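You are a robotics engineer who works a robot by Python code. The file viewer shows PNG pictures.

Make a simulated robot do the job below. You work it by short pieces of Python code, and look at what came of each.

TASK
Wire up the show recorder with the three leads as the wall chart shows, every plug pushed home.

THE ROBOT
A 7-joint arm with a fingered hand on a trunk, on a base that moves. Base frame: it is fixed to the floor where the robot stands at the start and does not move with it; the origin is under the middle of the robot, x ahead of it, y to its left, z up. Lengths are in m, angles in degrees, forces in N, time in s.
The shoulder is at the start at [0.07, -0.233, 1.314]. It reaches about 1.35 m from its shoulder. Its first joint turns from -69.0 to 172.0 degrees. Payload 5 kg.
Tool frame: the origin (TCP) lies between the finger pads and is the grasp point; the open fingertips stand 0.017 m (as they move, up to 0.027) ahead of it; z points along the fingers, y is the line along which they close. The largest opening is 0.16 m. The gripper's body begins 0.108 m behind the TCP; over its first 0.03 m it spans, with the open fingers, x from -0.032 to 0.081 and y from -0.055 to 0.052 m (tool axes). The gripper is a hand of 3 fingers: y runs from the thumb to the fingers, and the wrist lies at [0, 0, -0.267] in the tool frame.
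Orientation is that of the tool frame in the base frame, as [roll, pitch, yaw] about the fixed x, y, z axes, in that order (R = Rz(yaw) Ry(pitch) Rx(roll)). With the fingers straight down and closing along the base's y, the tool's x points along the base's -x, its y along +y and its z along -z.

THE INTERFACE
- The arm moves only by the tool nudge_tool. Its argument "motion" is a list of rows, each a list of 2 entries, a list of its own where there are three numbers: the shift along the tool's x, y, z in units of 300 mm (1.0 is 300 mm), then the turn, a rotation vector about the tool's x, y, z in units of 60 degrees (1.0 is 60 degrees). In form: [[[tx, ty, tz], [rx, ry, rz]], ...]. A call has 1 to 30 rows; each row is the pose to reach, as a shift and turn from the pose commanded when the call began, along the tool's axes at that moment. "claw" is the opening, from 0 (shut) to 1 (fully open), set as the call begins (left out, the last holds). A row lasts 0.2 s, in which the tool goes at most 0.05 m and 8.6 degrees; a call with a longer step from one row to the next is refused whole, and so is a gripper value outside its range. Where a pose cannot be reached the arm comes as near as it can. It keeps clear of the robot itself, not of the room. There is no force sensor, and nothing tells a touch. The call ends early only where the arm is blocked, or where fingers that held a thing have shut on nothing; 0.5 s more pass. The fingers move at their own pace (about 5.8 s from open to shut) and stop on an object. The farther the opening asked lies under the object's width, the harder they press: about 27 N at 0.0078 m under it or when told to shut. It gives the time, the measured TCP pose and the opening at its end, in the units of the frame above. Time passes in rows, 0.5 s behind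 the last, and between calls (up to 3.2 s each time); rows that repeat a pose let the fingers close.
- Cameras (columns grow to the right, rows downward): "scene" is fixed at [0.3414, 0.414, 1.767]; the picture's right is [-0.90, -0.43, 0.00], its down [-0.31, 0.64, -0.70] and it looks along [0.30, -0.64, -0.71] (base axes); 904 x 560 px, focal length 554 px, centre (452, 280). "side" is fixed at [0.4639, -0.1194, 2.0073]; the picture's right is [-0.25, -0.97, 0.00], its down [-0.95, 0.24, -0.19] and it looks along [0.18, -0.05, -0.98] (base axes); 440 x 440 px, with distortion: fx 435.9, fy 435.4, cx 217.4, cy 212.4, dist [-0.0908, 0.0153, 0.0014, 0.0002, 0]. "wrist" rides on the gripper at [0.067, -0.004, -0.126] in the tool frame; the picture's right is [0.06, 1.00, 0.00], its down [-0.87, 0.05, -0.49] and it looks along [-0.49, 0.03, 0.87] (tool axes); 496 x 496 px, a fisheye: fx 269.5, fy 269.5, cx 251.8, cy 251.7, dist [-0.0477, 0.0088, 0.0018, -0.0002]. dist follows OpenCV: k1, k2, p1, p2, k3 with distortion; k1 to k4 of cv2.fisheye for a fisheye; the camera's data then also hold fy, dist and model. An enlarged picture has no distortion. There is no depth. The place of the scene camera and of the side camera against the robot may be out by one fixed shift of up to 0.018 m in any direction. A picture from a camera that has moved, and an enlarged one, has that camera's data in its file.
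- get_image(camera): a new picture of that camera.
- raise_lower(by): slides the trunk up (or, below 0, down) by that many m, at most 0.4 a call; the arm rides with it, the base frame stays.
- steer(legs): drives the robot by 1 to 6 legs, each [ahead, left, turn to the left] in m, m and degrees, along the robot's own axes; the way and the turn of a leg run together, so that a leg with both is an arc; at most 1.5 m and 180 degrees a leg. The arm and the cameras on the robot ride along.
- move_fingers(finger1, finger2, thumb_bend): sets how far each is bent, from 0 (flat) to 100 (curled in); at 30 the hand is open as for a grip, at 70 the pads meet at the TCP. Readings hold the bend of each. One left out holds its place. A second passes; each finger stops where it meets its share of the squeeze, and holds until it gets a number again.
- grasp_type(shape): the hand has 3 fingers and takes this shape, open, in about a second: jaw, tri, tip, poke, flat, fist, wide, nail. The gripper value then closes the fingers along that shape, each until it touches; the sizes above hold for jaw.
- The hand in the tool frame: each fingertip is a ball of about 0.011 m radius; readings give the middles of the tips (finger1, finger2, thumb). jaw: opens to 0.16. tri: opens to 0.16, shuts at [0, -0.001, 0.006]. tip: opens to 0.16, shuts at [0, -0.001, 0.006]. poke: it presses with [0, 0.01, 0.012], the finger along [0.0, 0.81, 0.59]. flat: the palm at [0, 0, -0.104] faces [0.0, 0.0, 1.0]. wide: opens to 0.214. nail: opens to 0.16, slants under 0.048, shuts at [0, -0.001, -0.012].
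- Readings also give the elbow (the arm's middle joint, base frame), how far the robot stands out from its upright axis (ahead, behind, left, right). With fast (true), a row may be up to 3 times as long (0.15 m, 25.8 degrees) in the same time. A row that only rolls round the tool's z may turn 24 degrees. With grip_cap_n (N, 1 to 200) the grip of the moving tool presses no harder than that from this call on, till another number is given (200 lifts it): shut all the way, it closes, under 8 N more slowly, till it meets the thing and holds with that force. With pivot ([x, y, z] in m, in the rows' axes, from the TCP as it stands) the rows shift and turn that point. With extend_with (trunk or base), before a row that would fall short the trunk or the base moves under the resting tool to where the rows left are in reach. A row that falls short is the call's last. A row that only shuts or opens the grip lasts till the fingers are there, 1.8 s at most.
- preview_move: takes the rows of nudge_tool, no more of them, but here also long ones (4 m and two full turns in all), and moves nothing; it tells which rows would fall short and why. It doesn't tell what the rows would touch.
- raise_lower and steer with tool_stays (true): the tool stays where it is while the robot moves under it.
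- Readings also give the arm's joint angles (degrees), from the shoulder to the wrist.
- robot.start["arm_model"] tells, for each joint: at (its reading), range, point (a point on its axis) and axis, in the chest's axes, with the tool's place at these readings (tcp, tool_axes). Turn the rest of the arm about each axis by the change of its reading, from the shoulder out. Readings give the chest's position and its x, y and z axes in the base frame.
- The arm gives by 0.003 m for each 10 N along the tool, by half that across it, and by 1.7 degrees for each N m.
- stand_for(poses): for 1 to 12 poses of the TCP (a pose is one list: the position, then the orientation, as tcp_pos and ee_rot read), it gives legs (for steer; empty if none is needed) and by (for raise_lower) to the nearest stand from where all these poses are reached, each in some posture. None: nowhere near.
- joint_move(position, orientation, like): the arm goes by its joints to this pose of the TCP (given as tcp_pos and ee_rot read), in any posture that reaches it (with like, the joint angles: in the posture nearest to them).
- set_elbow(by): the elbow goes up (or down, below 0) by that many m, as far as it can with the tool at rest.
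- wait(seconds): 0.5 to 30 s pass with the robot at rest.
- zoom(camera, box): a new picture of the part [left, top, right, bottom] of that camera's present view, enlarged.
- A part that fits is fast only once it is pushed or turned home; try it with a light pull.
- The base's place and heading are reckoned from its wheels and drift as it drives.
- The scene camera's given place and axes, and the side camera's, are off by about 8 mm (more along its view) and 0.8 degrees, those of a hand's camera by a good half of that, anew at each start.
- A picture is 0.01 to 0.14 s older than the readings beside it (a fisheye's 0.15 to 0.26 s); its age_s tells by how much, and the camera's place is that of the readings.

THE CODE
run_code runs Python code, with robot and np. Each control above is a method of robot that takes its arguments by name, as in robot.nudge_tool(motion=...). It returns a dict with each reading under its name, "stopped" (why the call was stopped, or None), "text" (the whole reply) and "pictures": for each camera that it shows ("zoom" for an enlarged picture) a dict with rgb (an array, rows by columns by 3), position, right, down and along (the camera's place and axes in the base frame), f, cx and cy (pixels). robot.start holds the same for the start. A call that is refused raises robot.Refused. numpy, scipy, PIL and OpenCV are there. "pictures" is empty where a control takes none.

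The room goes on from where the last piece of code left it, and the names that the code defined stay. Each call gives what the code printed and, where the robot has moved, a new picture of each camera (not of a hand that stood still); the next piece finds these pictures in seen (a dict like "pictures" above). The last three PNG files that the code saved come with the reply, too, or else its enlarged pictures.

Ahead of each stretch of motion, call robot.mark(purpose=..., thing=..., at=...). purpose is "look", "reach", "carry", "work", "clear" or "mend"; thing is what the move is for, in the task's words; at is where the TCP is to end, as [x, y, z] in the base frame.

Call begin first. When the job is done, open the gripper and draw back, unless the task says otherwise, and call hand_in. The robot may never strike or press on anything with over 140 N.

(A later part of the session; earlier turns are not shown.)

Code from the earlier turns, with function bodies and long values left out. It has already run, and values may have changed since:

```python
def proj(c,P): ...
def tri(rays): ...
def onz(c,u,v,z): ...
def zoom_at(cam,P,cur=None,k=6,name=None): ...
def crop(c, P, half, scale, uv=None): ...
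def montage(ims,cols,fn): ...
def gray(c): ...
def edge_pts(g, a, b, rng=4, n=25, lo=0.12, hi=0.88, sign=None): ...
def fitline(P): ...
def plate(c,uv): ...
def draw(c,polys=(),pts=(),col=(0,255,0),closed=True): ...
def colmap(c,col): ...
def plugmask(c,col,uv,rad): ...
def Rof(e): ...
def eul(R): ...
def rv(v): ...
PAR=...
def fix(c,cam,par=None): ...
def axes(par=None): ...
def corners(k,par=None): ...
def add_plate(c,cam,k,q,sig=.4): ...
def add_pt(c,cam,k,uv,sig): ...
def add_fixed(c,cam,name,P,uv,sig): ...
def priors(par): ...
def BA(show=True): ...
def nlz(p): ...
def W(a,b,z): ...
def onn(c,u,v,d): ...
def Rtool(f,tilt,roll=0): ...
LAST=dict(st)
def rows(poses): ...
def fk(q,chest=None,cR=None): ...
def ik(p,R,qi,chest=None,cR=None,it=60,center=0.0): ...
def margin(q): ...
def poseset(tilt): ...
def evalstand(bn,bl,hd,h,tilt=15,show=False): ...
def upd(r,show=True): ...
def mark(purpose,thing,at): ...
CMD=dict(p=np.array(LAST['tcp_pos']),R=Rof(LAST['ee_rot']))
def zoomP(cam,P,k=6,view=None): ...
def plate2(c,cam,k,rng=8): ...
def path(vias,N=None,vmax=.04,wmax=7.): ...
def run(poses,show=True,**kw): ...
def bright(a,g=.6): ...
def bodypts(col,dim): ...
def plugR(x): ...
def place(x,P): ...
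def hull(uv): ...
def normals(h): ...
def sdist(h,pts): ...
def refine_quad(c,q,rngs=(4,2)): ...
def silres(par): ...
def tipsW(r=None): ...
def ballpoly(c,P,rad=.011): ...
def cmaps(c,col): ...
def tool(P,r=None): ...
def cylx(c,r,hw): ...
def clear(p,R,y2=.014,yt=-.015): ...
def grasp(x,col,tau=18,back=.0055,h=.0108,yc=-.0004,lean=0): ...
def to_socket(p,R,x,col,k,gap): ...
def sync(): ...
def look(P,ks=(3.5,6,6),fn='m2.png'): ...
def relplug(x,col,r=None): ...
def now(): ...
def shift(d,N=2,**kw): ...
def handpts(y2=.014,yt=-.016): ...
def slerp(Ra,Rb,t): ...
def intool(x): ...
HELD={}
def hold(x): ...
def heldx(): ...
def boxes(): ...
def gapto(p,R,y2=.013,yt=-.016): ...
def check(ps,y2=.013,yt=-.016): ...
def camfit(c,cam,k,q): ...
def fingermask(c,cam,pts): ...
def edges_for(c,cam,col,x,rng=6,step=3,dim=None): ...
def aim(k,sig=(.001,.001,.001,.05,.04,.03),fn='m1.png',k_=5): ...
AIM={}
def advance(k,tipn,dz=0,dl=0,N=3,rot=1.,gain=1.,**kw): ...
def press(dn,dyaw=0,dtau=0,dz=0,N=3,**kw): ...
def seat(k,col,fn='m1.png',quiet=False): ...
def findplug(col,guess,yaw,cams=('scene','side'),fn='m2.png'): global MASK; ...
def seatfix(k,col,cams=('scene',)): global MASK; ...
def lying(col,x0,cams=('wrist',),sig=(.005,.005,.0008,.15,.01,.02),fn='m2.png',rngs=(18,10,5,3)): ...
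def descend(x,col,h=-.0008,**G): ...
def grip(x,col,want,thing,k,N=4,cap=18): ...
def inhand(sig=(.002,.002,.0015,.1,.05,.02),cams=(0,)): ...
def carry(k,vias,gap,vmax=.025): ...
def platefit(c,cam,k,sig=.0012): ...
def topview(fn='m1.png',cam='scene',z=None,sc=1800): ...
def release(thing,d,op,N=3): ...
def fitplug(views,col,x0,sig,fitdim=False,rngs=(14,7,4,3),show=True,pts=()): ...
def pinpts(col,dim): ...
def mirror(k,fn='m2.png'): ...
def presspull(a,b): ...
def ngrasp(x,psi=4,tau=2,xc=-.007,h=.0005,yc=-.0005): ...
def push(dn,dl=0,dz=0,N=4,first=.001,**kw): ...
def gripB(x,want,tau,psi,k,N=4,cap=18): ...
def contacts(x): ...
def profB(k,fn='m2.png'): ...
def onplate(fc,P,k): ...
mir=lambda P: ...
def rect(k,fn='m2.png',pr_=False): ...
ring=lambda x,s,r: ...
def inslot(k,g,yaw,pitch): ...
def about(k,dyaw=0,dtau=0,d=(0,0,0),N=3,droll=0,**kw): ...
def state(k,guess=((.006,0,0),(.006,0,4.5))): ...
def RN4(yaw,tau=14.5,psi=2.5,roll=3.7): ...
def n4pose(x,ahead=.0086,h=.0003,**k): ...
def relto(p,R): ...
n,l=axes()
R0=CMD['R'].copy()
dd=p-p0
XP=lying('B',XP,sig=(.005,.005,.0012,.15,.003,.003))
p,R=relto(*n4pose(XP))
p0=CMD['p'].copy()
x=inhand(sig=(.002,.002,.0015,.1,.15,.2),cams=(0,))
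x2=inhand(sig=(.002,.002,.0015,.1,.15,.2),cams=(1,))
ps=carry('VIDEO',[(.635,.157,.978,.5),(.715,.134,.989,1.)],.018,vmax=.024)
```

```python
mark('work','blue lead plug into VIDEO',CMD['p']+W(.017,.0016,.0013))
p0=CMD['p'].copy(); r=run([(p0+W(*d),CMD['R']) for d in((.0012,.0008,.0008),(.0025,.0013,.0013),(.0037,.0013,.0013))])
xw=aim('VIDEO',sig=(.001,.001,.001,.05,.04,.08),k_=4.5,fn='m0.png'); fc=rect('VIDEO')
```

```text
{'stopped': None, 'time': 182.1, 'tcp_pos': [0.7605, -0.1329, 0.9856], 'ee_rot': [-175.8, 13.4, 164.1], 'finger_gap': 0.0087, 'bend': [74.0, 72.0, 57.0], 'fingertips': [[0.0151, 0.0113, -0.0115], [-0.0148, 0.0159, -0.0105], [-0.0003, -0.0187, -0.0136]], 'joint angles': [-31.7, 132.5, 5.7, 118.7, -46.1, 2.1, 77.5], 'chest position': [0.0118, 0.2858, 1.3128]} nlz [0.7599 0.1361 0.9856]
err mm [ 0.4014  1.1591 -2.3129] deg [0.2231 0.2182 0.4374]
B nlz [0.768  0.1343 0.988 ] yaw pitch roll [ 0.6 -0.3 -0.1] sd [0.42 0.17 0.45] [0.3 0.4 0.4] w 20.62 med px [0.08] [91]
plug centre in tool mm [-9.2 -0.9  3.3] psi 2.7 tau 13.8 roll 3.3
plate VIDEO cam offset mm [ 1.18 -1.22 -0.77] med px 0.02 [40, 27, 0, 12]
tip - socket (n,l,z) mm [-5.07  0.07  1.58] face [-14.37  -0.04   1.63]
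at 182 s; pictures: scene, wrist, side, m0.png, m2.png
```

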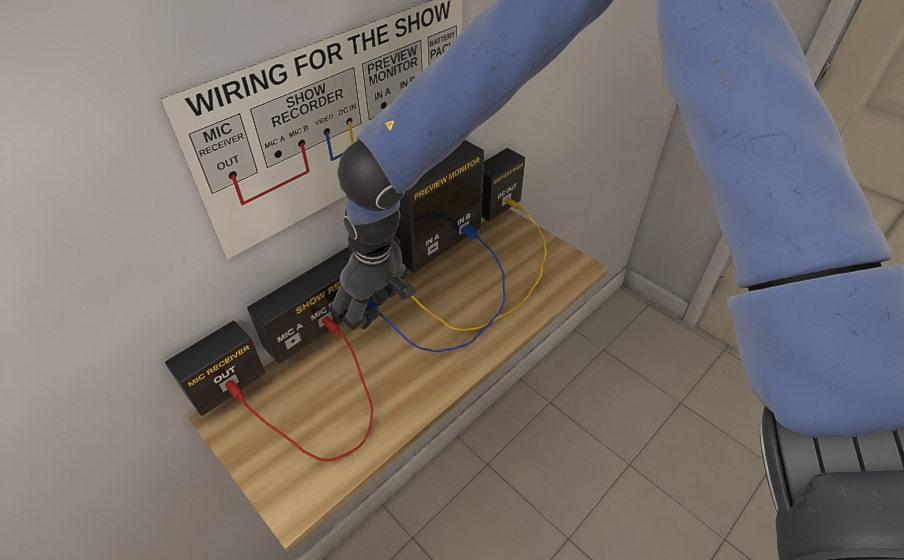

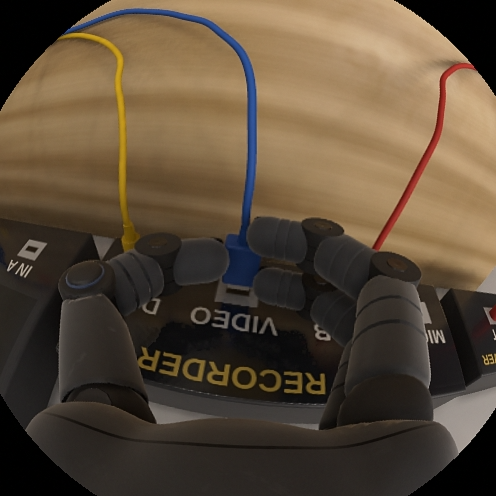

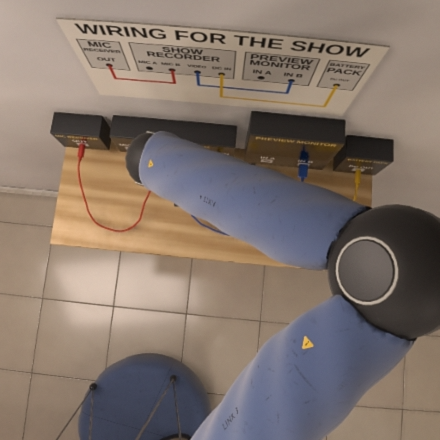

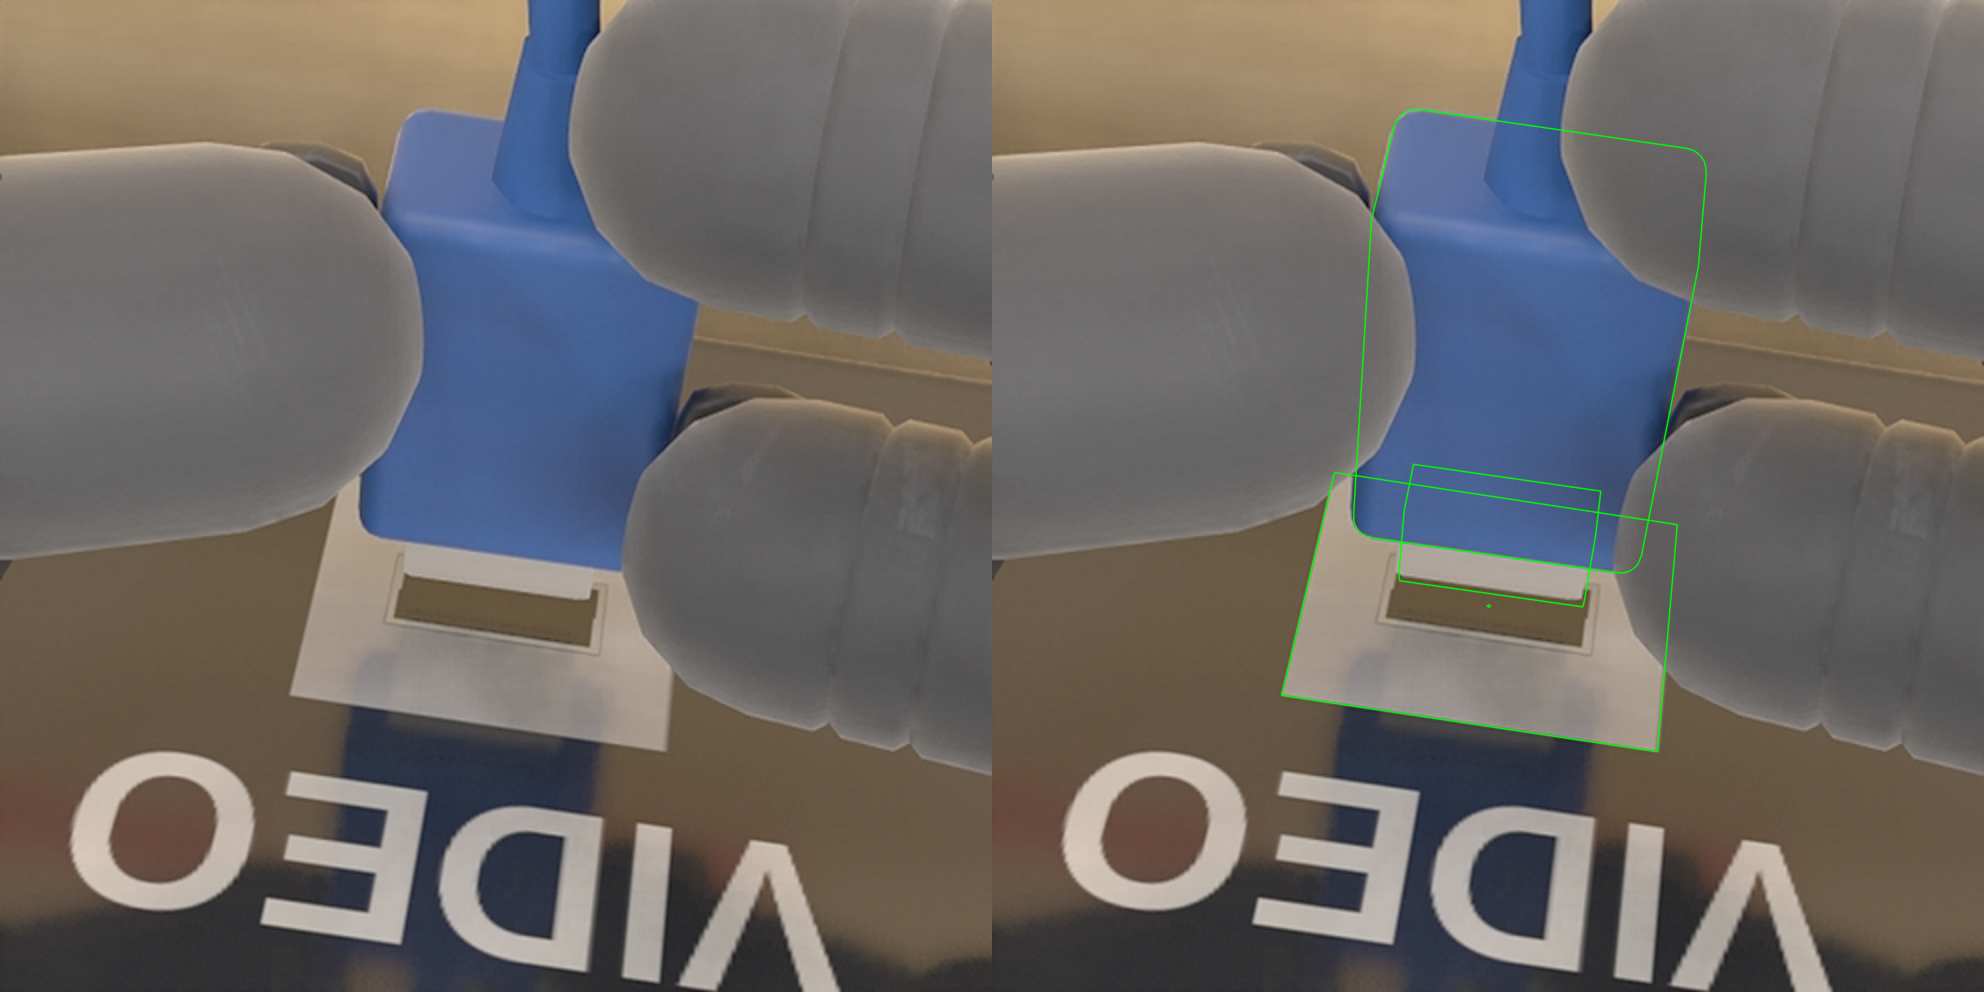

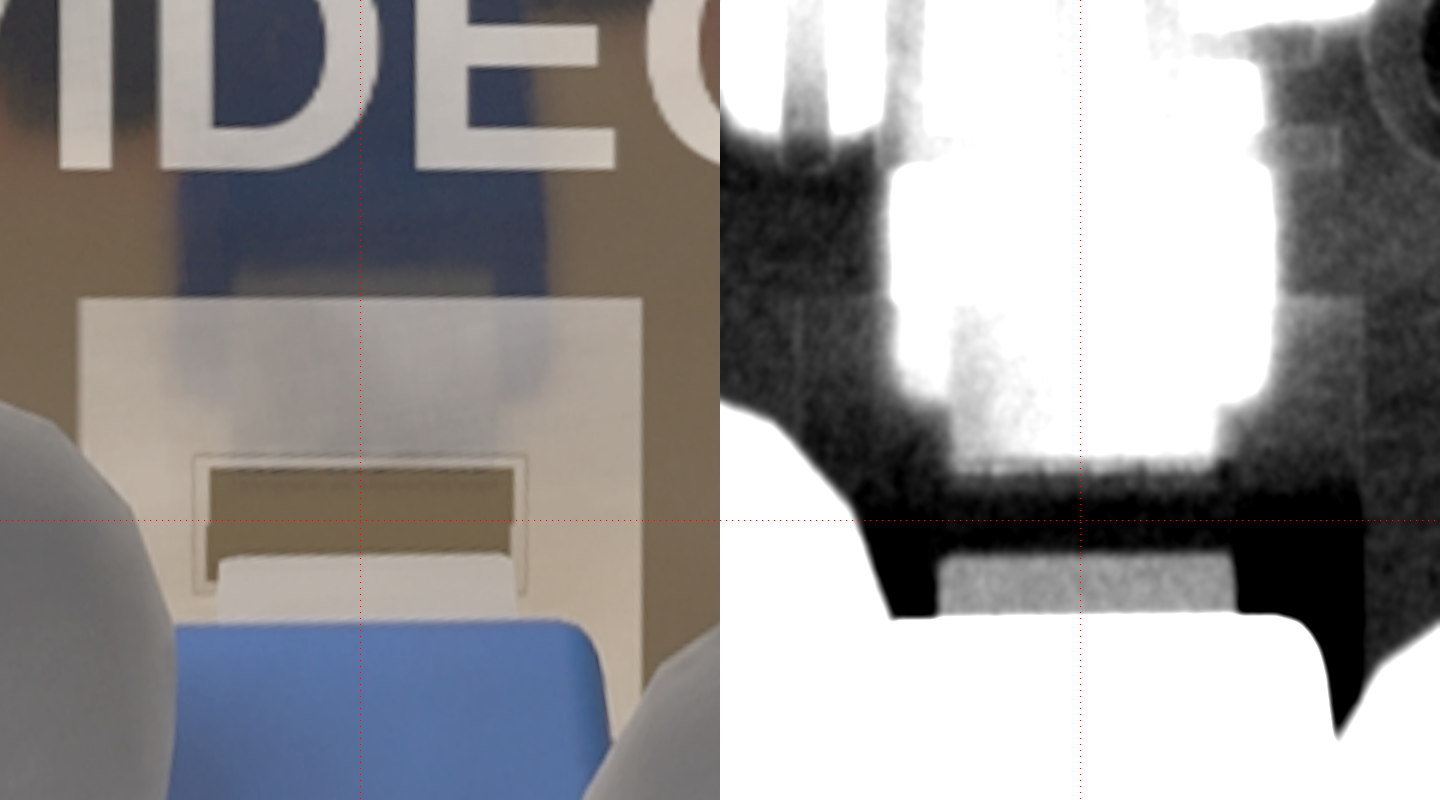

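```python
p0=CMD['p'].copy(); r=run([(p0+W(d,.0002,z),CMD['R']) for d,z in((.002,-.0002),(.0045,-.0002),(.007,-.0002),(.0095,-.0003),(.012,-.0005),(.0145,-.0007),(.017,-.0008))])
state('VIDEO',guess=((.0,0,0),))
```

```text
{'stopped': None, 'time': 184.0, 'tcp_pos': [0.7752, -0.1385, 0.9863], 'ee_rot': [-175.7, 13.4, 164.2], 'finger_gap': 0.0074, 'bend': [76.0, 72.0, 57.0], 'fingertips': [[0.015, 0.0059, -0.0149], [-0.0147, 0.0161, -0.0114], [0.0, -0.0192, -0.0117]], 'joint angles': [-32.9, 132.7, 6.2, 116.5, -45.8, 3.1, 76.3], 'chest position': [0.0115, 0.2853, 1.3122]} nlz [0.7757 0.1359 0.9863]
err mm [-0.8695  0.743  -0.8129] deg [0.1295 0.2453 0.514 ]
plate VIDEO cam offset mm [ 1.03 -0.66  0.6 ] med px 0.06 [12, 4, 1, 1]
tcp [0.7745 0.1337 0.9885] cmd [0.7765 0.1352 0.9871]
front edge on plate: z 3.35 slope deg -1.5
at 184 s; pictures: scene, wrist, side, m1.png, m2.png
```

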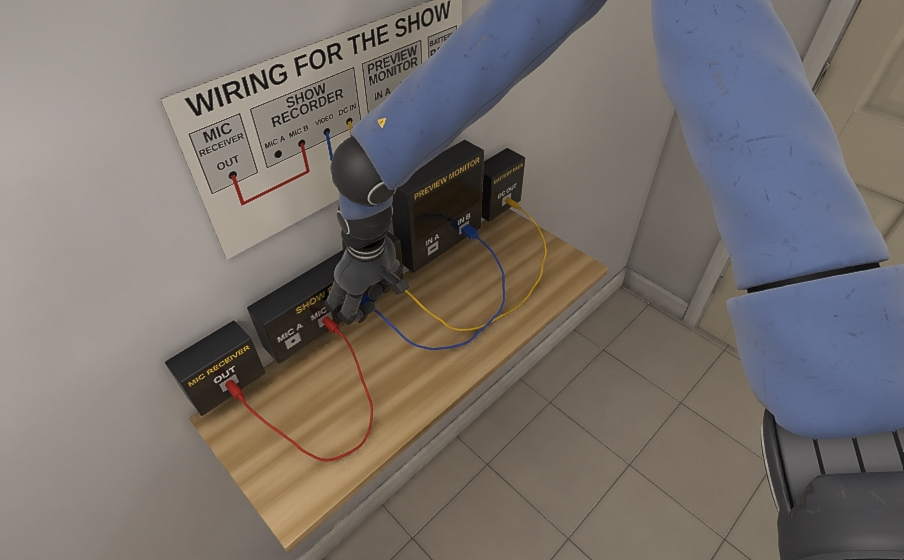

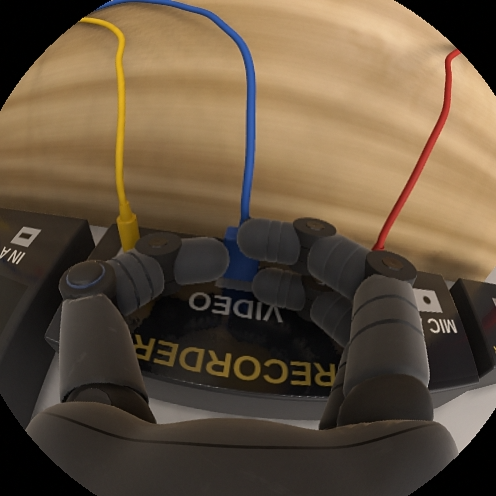

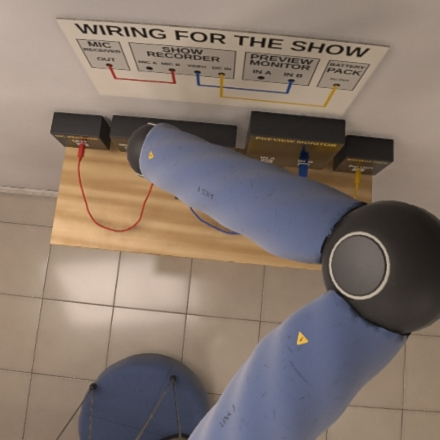

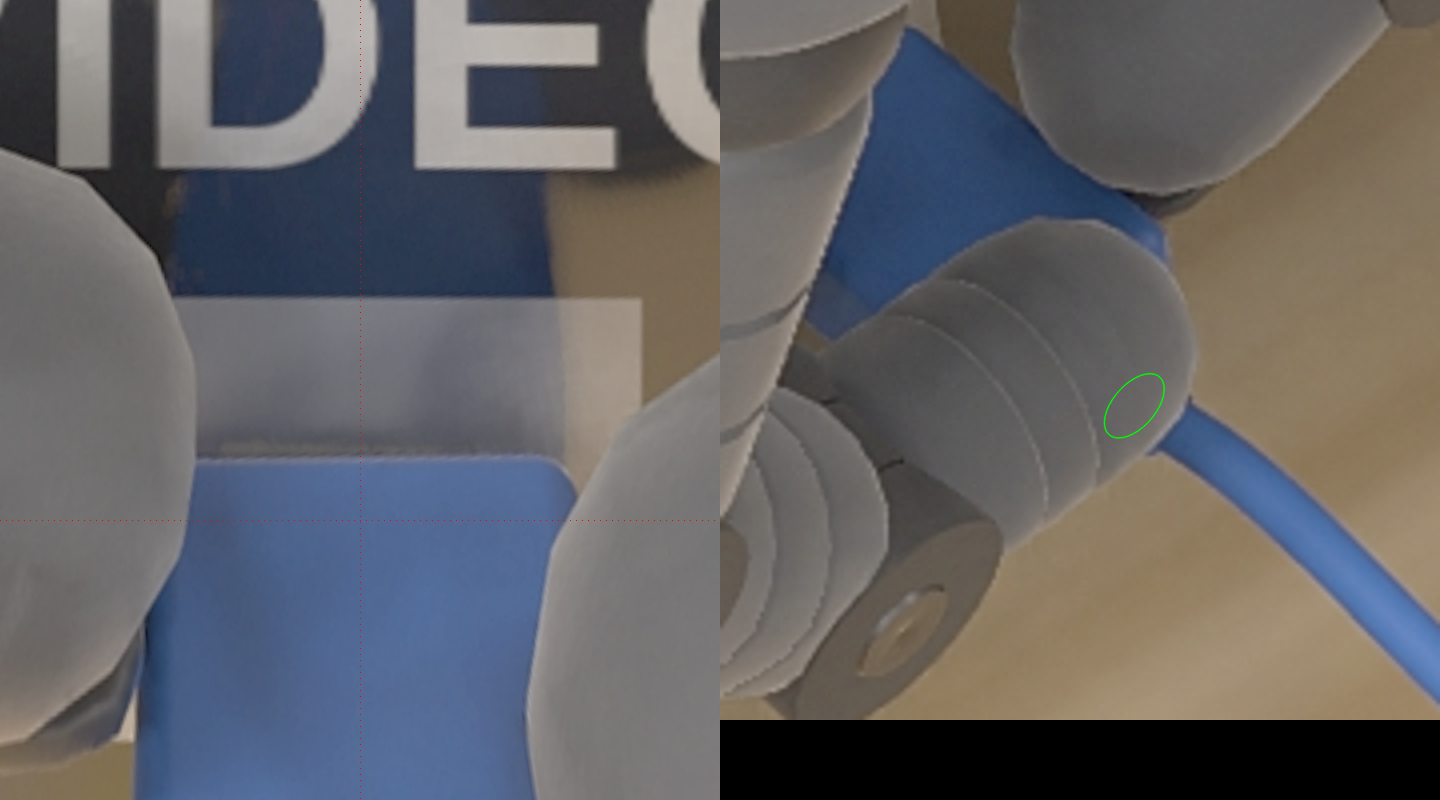

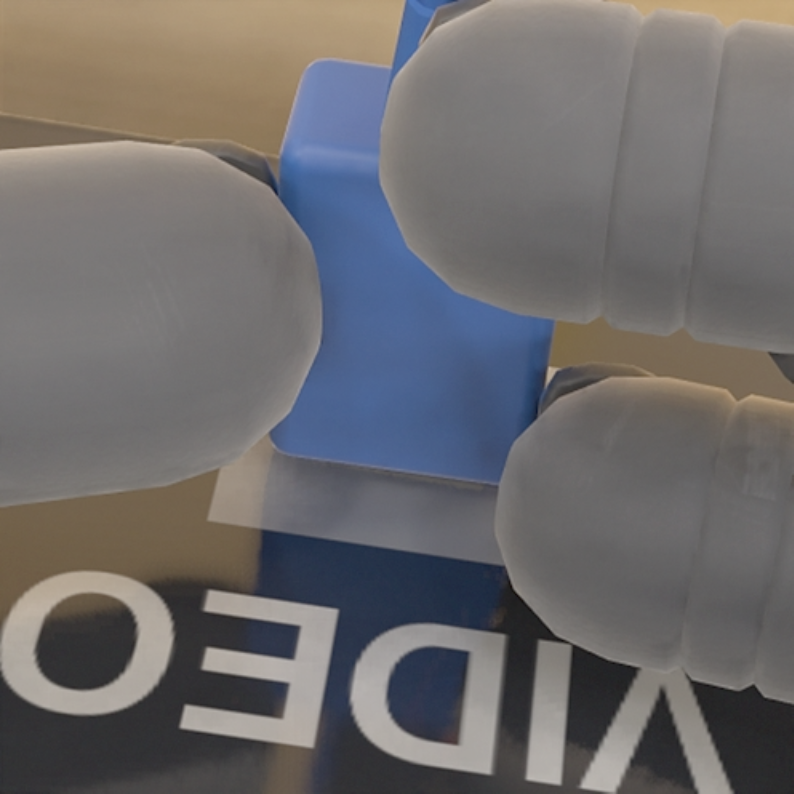

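```python
r=push(.006,N=4,first=0)
state('VIDEO',guess=((.0,0,0),))
```

```text
{'stopped': None, 'time': 185.0, 'tcp_pos': [0.7761, -0.1393, 0.9859], 'ee_rot': [-175.7, 13.2, 164.0], 'finger_gap': 0.0073, 'bend': [76.0, 72.0, 57.0], 'fingertips': [[0.015, 0.0059, -0.0149], [-0.0147, 0.0161, -0.0114], [0.0, -0.0192, -0.0117]], 'joint angles': [-33.3, 132.8, 6.4, 115.9, -45.8, 3.6, 76.3], 'chest position': [0.0089, 0.2869, 1.3128]} nlz [0.7768 0.1355 0.9859]
err mm [-5.7497  0.3004 -1.2129] deg [0.1856 0.4372 0.3139]
plate VIDEO cam offset mm [ 0.79 -1.12  0.82] med px 0.09 [7, 0, 0, 7]
tcp [0.7771 0.1343 0.9888] cmd [0.7825 0.1352 0.9871]
front edge on plate: z 12.97 slope deg -47.1
at 185 s; pictures: scene, wrist, side, m1.png, m2.png
```

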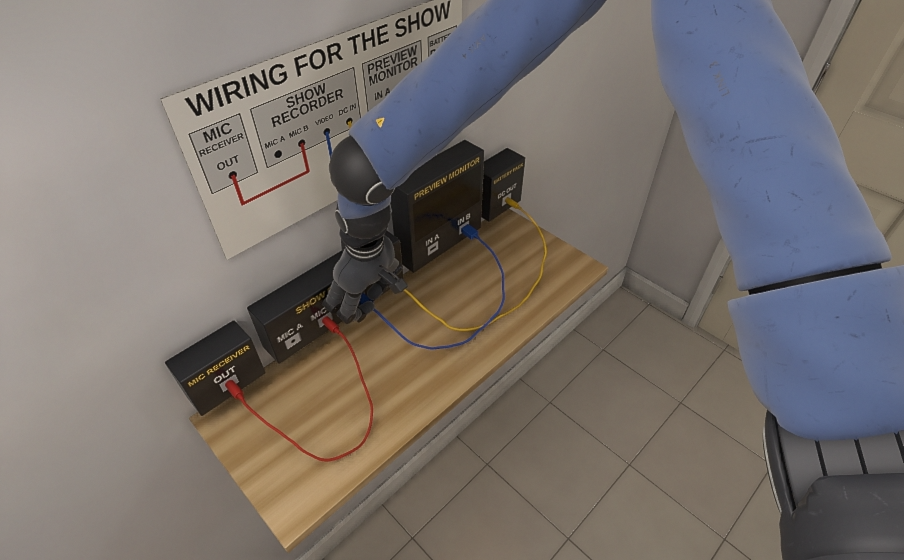

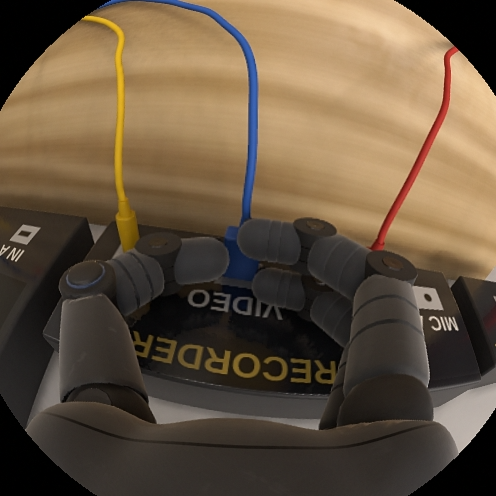

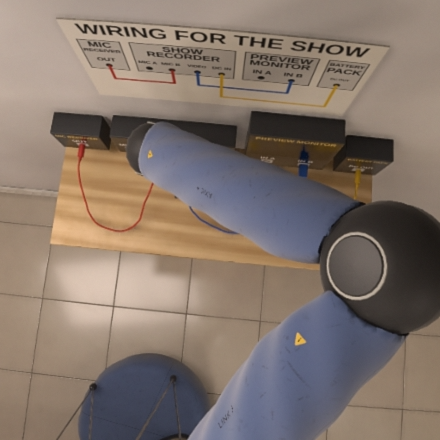

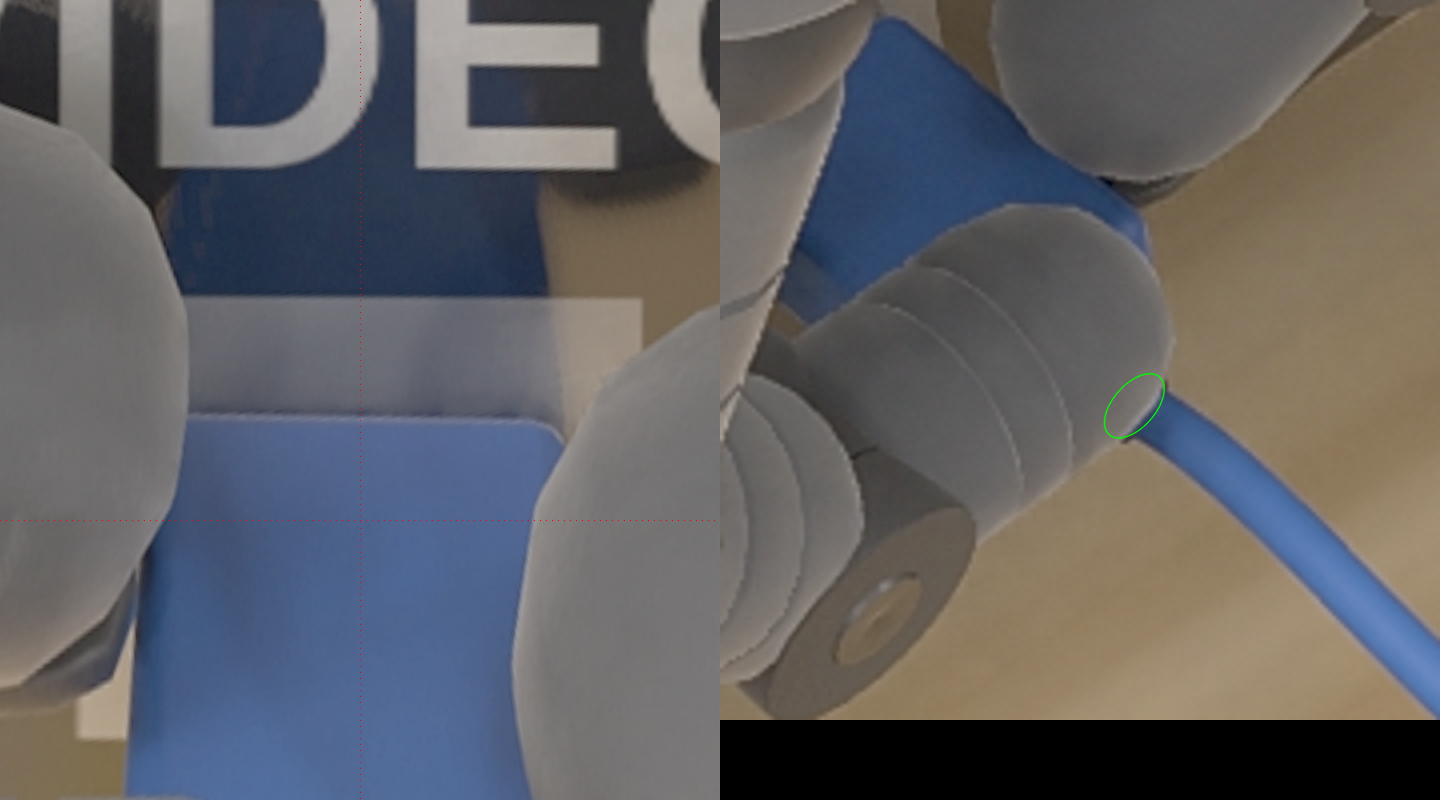

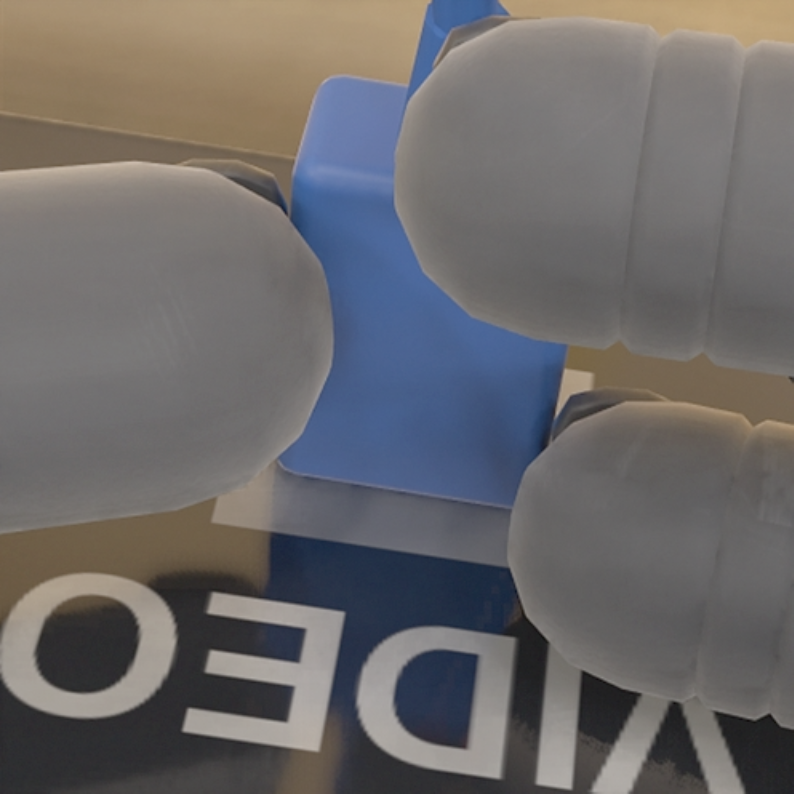

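```python
p0=CMD['p'].copy(); r=run([(p0+W(*d),CMD['R']) for d in((-.003,-.0002,0),(-.006,-.0004,0),(-.0088,-.0005,0))])
state('VIDEO',guess=((.0,0,0),))
import shutil; shutil.copy('m1.png','m0.png')
```

```text
{'stopped': None, 'time': 185.8, 'tcp_pos': [0.7756, -0.1393, 0.9855], 'ee_rot': [-175.8, 13.5, 164.1], 'finger_gap': 0.0072, 'bend': [76.0, 72.0, 57.0], 'fingertips': [[0.015, 0.0059, -0.0149], [-0.0147, 0.0161, -0.0114], [0.0, -0.0192, -0.0117]], 'joint angles': [-32.8, 132.8, 6.0, 116.5, -45.6, 3.0, 76.5], 'chest position': [0.0122, 0.2861, 1.3138]} nlz [0.7763 0.1353 0.9855]
err mm [ 2.5807  0.6288 -1.6129] deg [0.1954 0.1222 0.4375]
plate VIDEO cam offset mm [ 0.91 -0.36  1.14] med px 0.09 [10, 0, 0, 8]
tcp [0.7772 0.1353 0.9885] cmd [0.7737 0.1347 0.9871]
front edge on plate: z 11.49 slope deg -21.5
at 186 s; pictures: scene, wrist, side, m1.png, m2.png, m0.png
```

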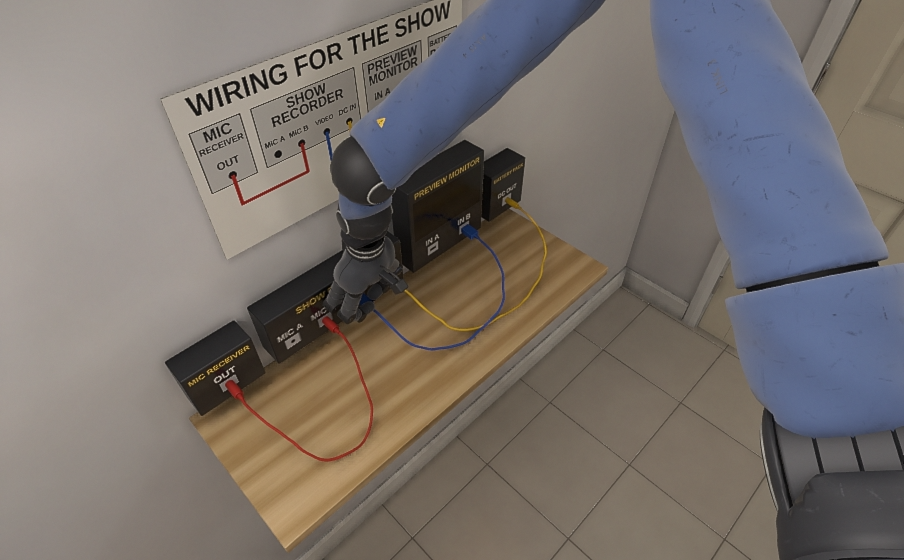

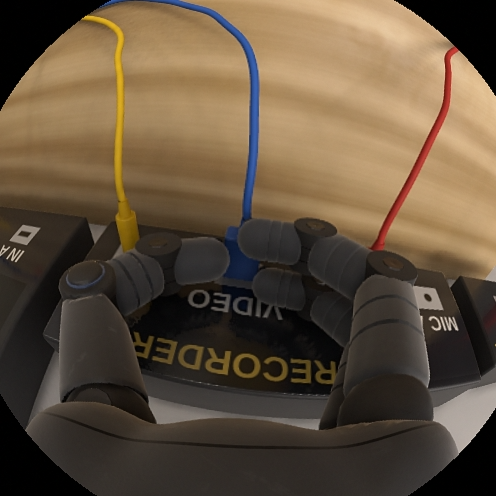

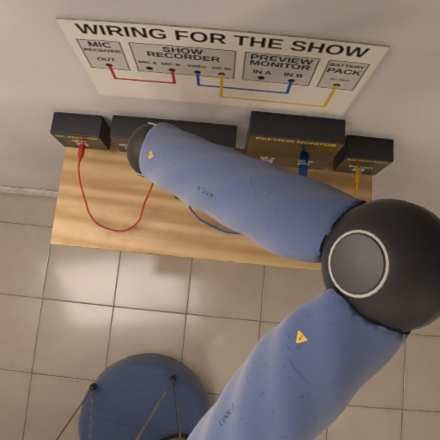

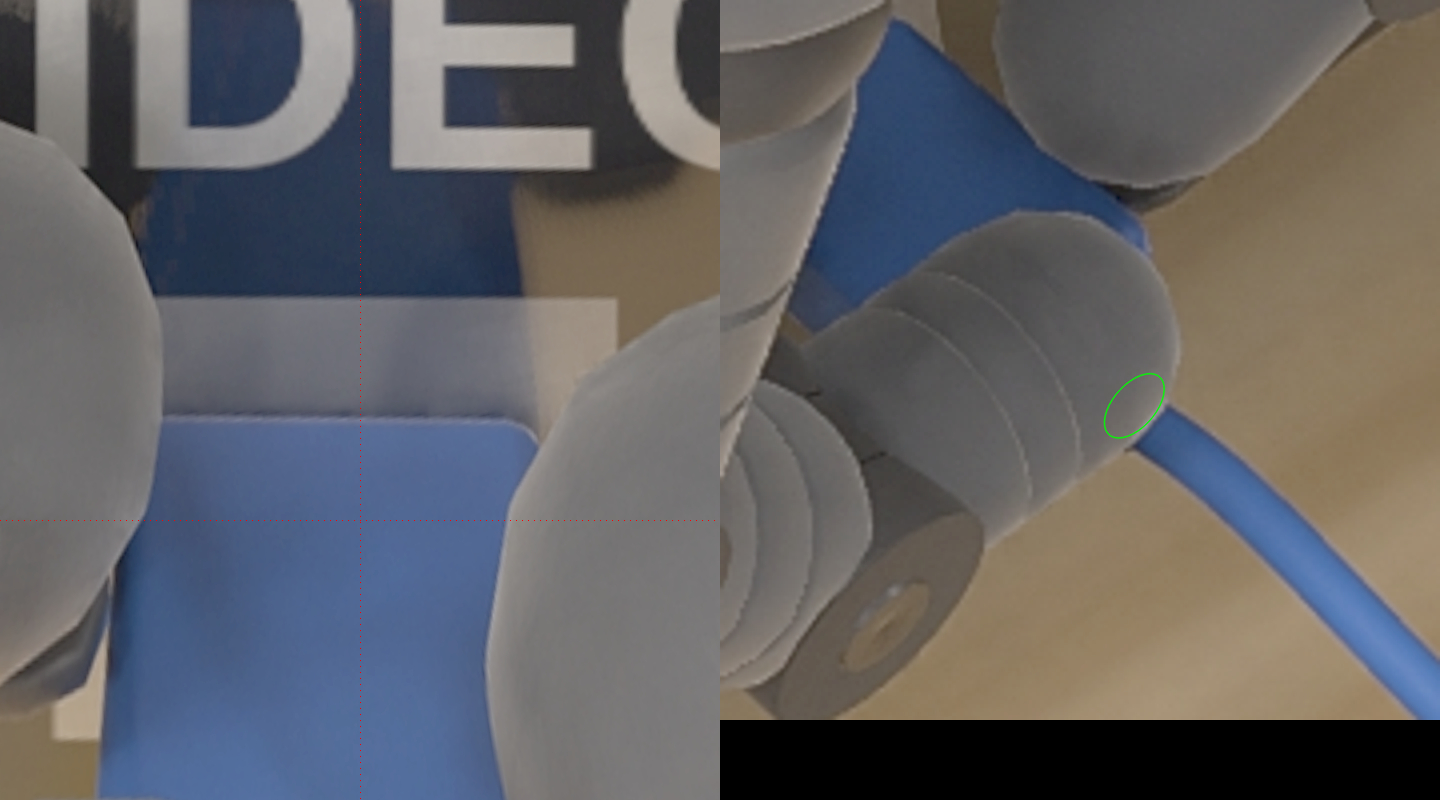

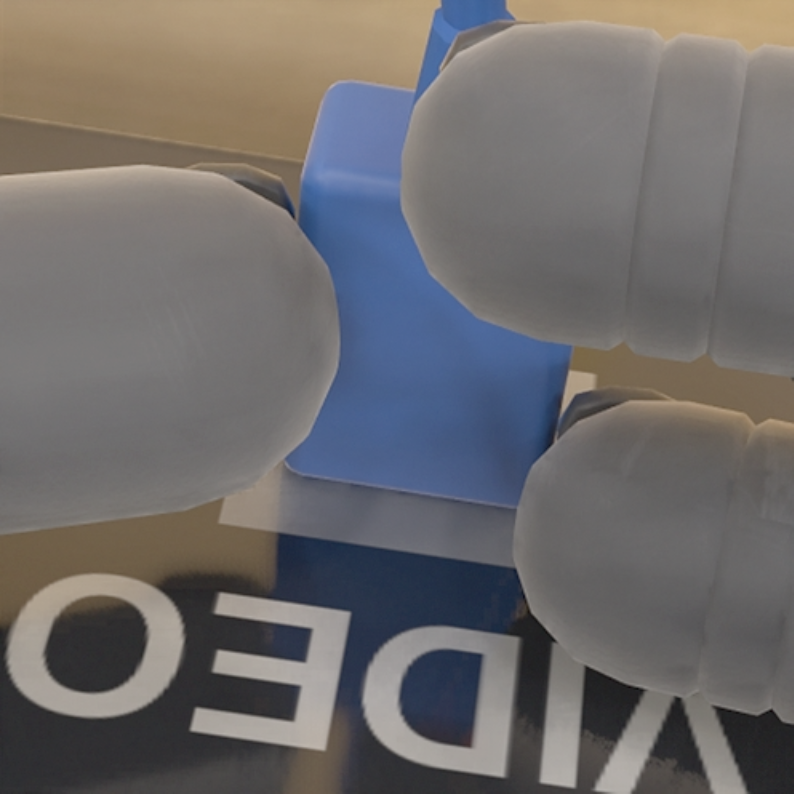

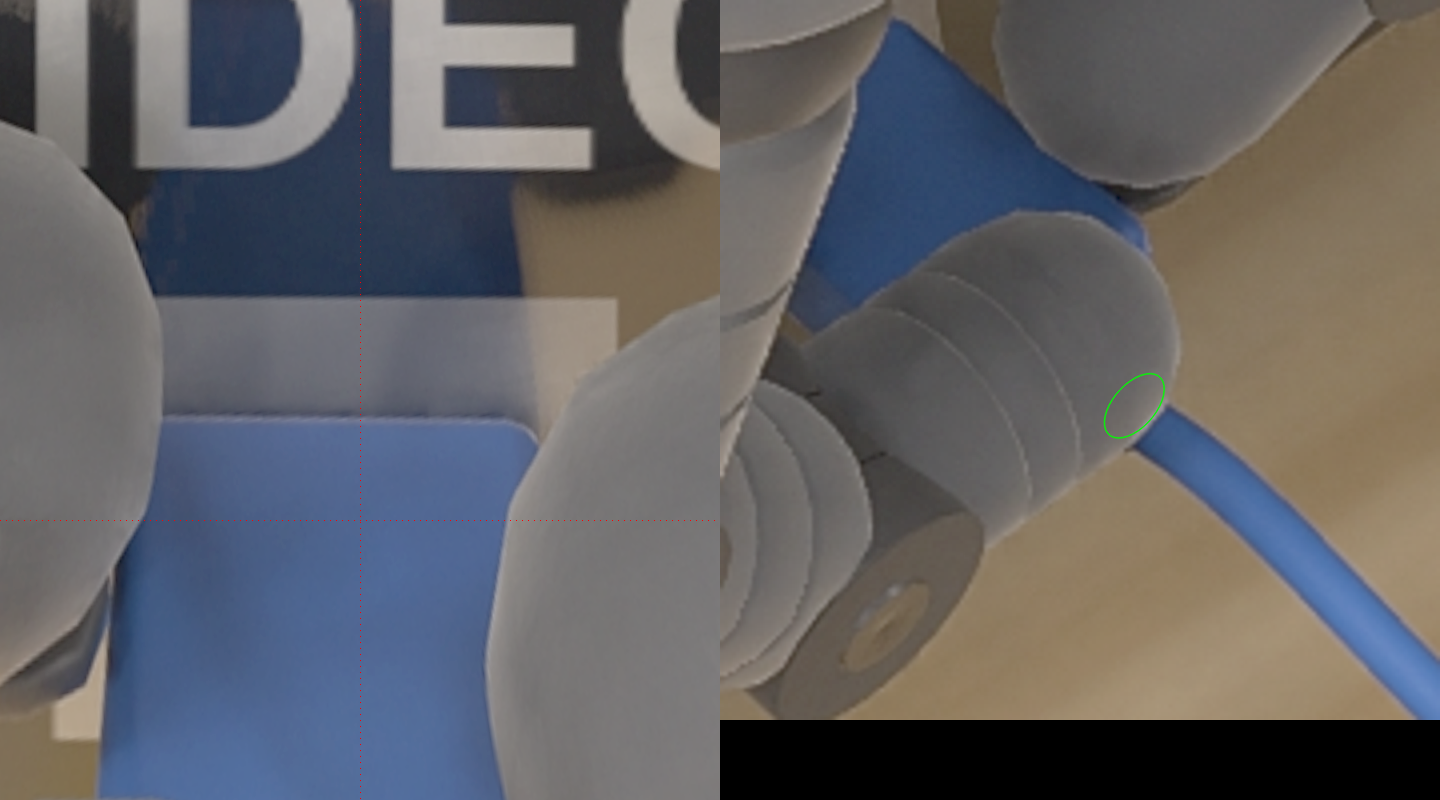

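```python
r=release('blue lead plug',(.001,0,0),.028,N=5)
state('VIDEO',guess=((.0,0,0),))
ims=[]
for k in('INB',): ims+=seatfix(k,'B',('scene','side'))
now(); c=zoomP('wrist',PAR['DCIN']-.008*n,k=6); ims.append(bright(c['rgb'],.6))
montage(ims,3,'m2.png')
```

```text
{'stopped': None, 'time': 187.2, 'tcp_pos': [0.7749, -0.1389, 0.9864], 'ee_rot': [-175.8, 13.4, 164.1], 'finger_gap': 0.0281, 'bend': [69.0, 68.0, 53.0], 'fingertips': [[0.0152, 0.0243, -0.0127], [-0.015, 0.0252, -0.0115], [0.0, -0.0266, -0.0132]], 'joint angles': [-32.8, 132.8, 6.0, 116.6, -45.6, 3.0, 76.5], 'chest position': [0.0124, 0.2858, 1.3138]} nlz [0.7755 0.1354 0.9864]
err mm [ 0.7859  0.7643 -0.7129] deg [0.2231 0.2182 0.4374]
plate VIDEO cam offset mm [ 0.65 -1.77  0.42] med px 0.14 [40, 40, 40, 40]
tcp [0.7764 0.1338 0.9876] cmd [0.7747 0.1347 0.9871]
front edge on plate: z 7.32 slope deg 9.4
INB face - socket mm [-0.74  0.23 -0.16] yaw pitch roll [-1.2  1.7 -1.1]
at 187 s; pictures: scene, wrist, side, m1.png, m2.png
```

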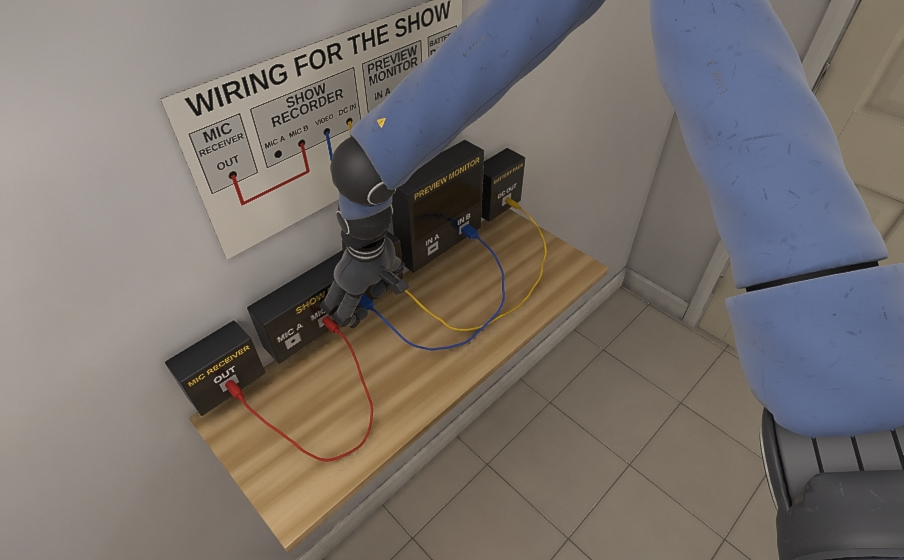

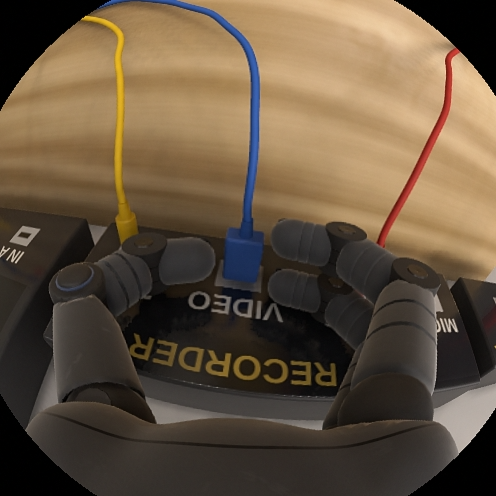

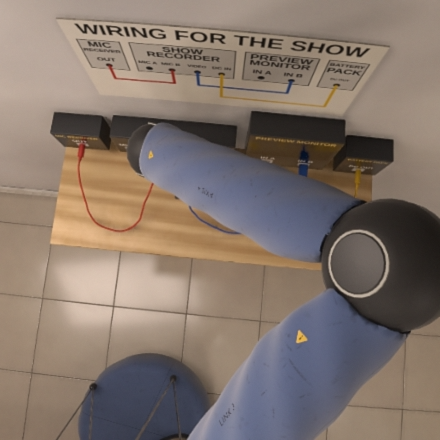

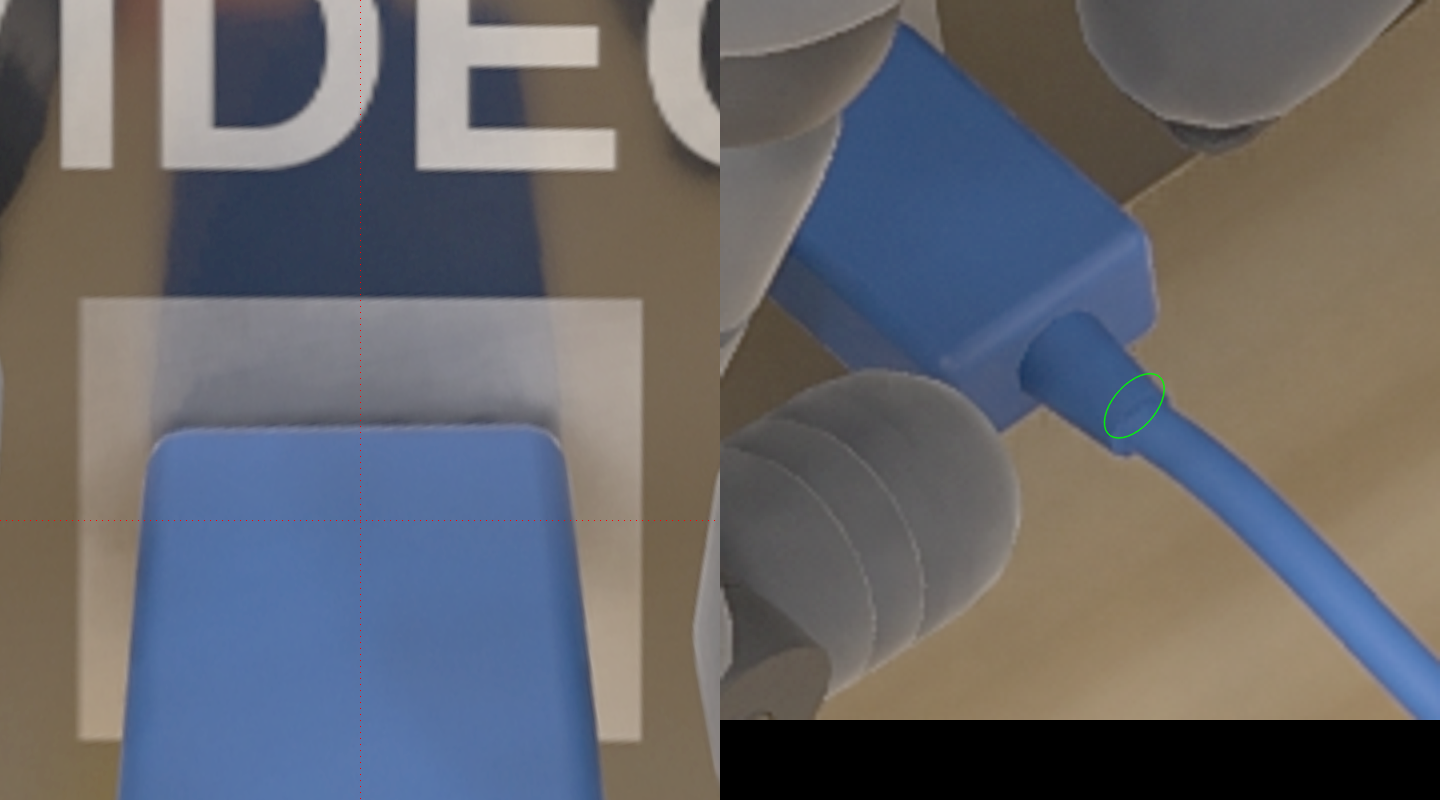

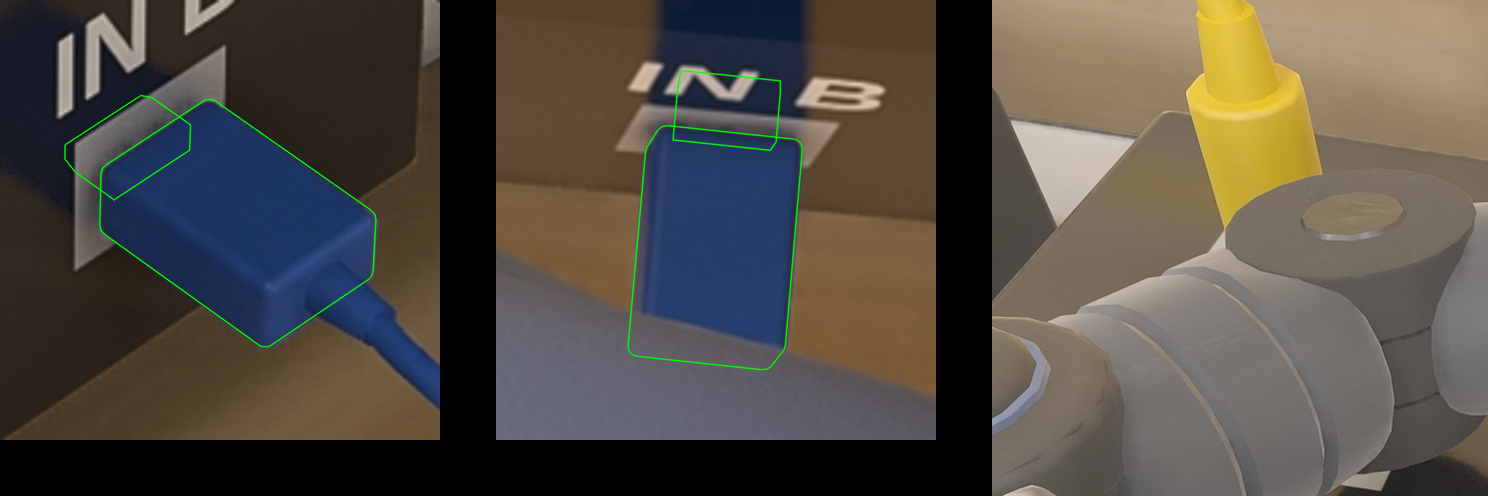

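```python
now(); sync(); q=nlz(CMD['p']); R0=CMD['R'].copy()
ps=path([(W(q[0]-.012,q[1],q[2]+.028),R0),(W(.725,.125,1.05),R0)],vmax=.016); check(ps)
mark('clear','blue lead plug',ps[-1][0]); r=run(ps)
now(); ims=[]
for k in('MICB','VIDEO','DCIN'):
    c=zoomP('wrist',PAR[k]-.004*n,k=6); ims.append(bright(crop(fix(c,'wrist'),PAR[k]-.004*n,160,2)['rgb'],.6))
montage(ims,3,'m1.png')
ims=[]
for k,col in(('OUT','R'),('MICB','R'),('VIDEO','B'),('DCIN','Y'),('INB','B'),('DCOUT','Y')):
    c=zoomP('scene',PAR[k]-.008*n,k=6); ims.append(bright(crop(fix(c,'scene'),PAR[k]-.008*n,70,4)['rgb'],.65))
montage(ims,3,'m2.png')
```

```text
7 rows; min gap (3.6, 'f2d', 0) every row is in reach
{'stopped': None, 'time': 189.1, 'tcp_pos': [0.7217, -0.1318, 1.0487], 'ee_rot': [-175.8, 13.4, 164.1], 'finger_gap': 0.0284, 'bend': [68.0, 68.0, 53.0], 'fingertips': [[0.0152, 0.0243, -0.0127], [-0.015, 0.0252, -0.0115], [0.0, -0.0266, -0.0132]], 'joint angles': [-21.9, 132.6, 3.2, 123.9, -49.7, 5.2, 78.4], 'chest position': [0.0117, 0.2857, 1.3138]} nlz [0.7231 0.1238 1.0487]
err mm [-1.8906 -1.166  -1.3   ] deg [-0.0468 -0.09   -0.081 ]
at 189 s; pictures: scene, wrist, side, m1.png, m2.png
```

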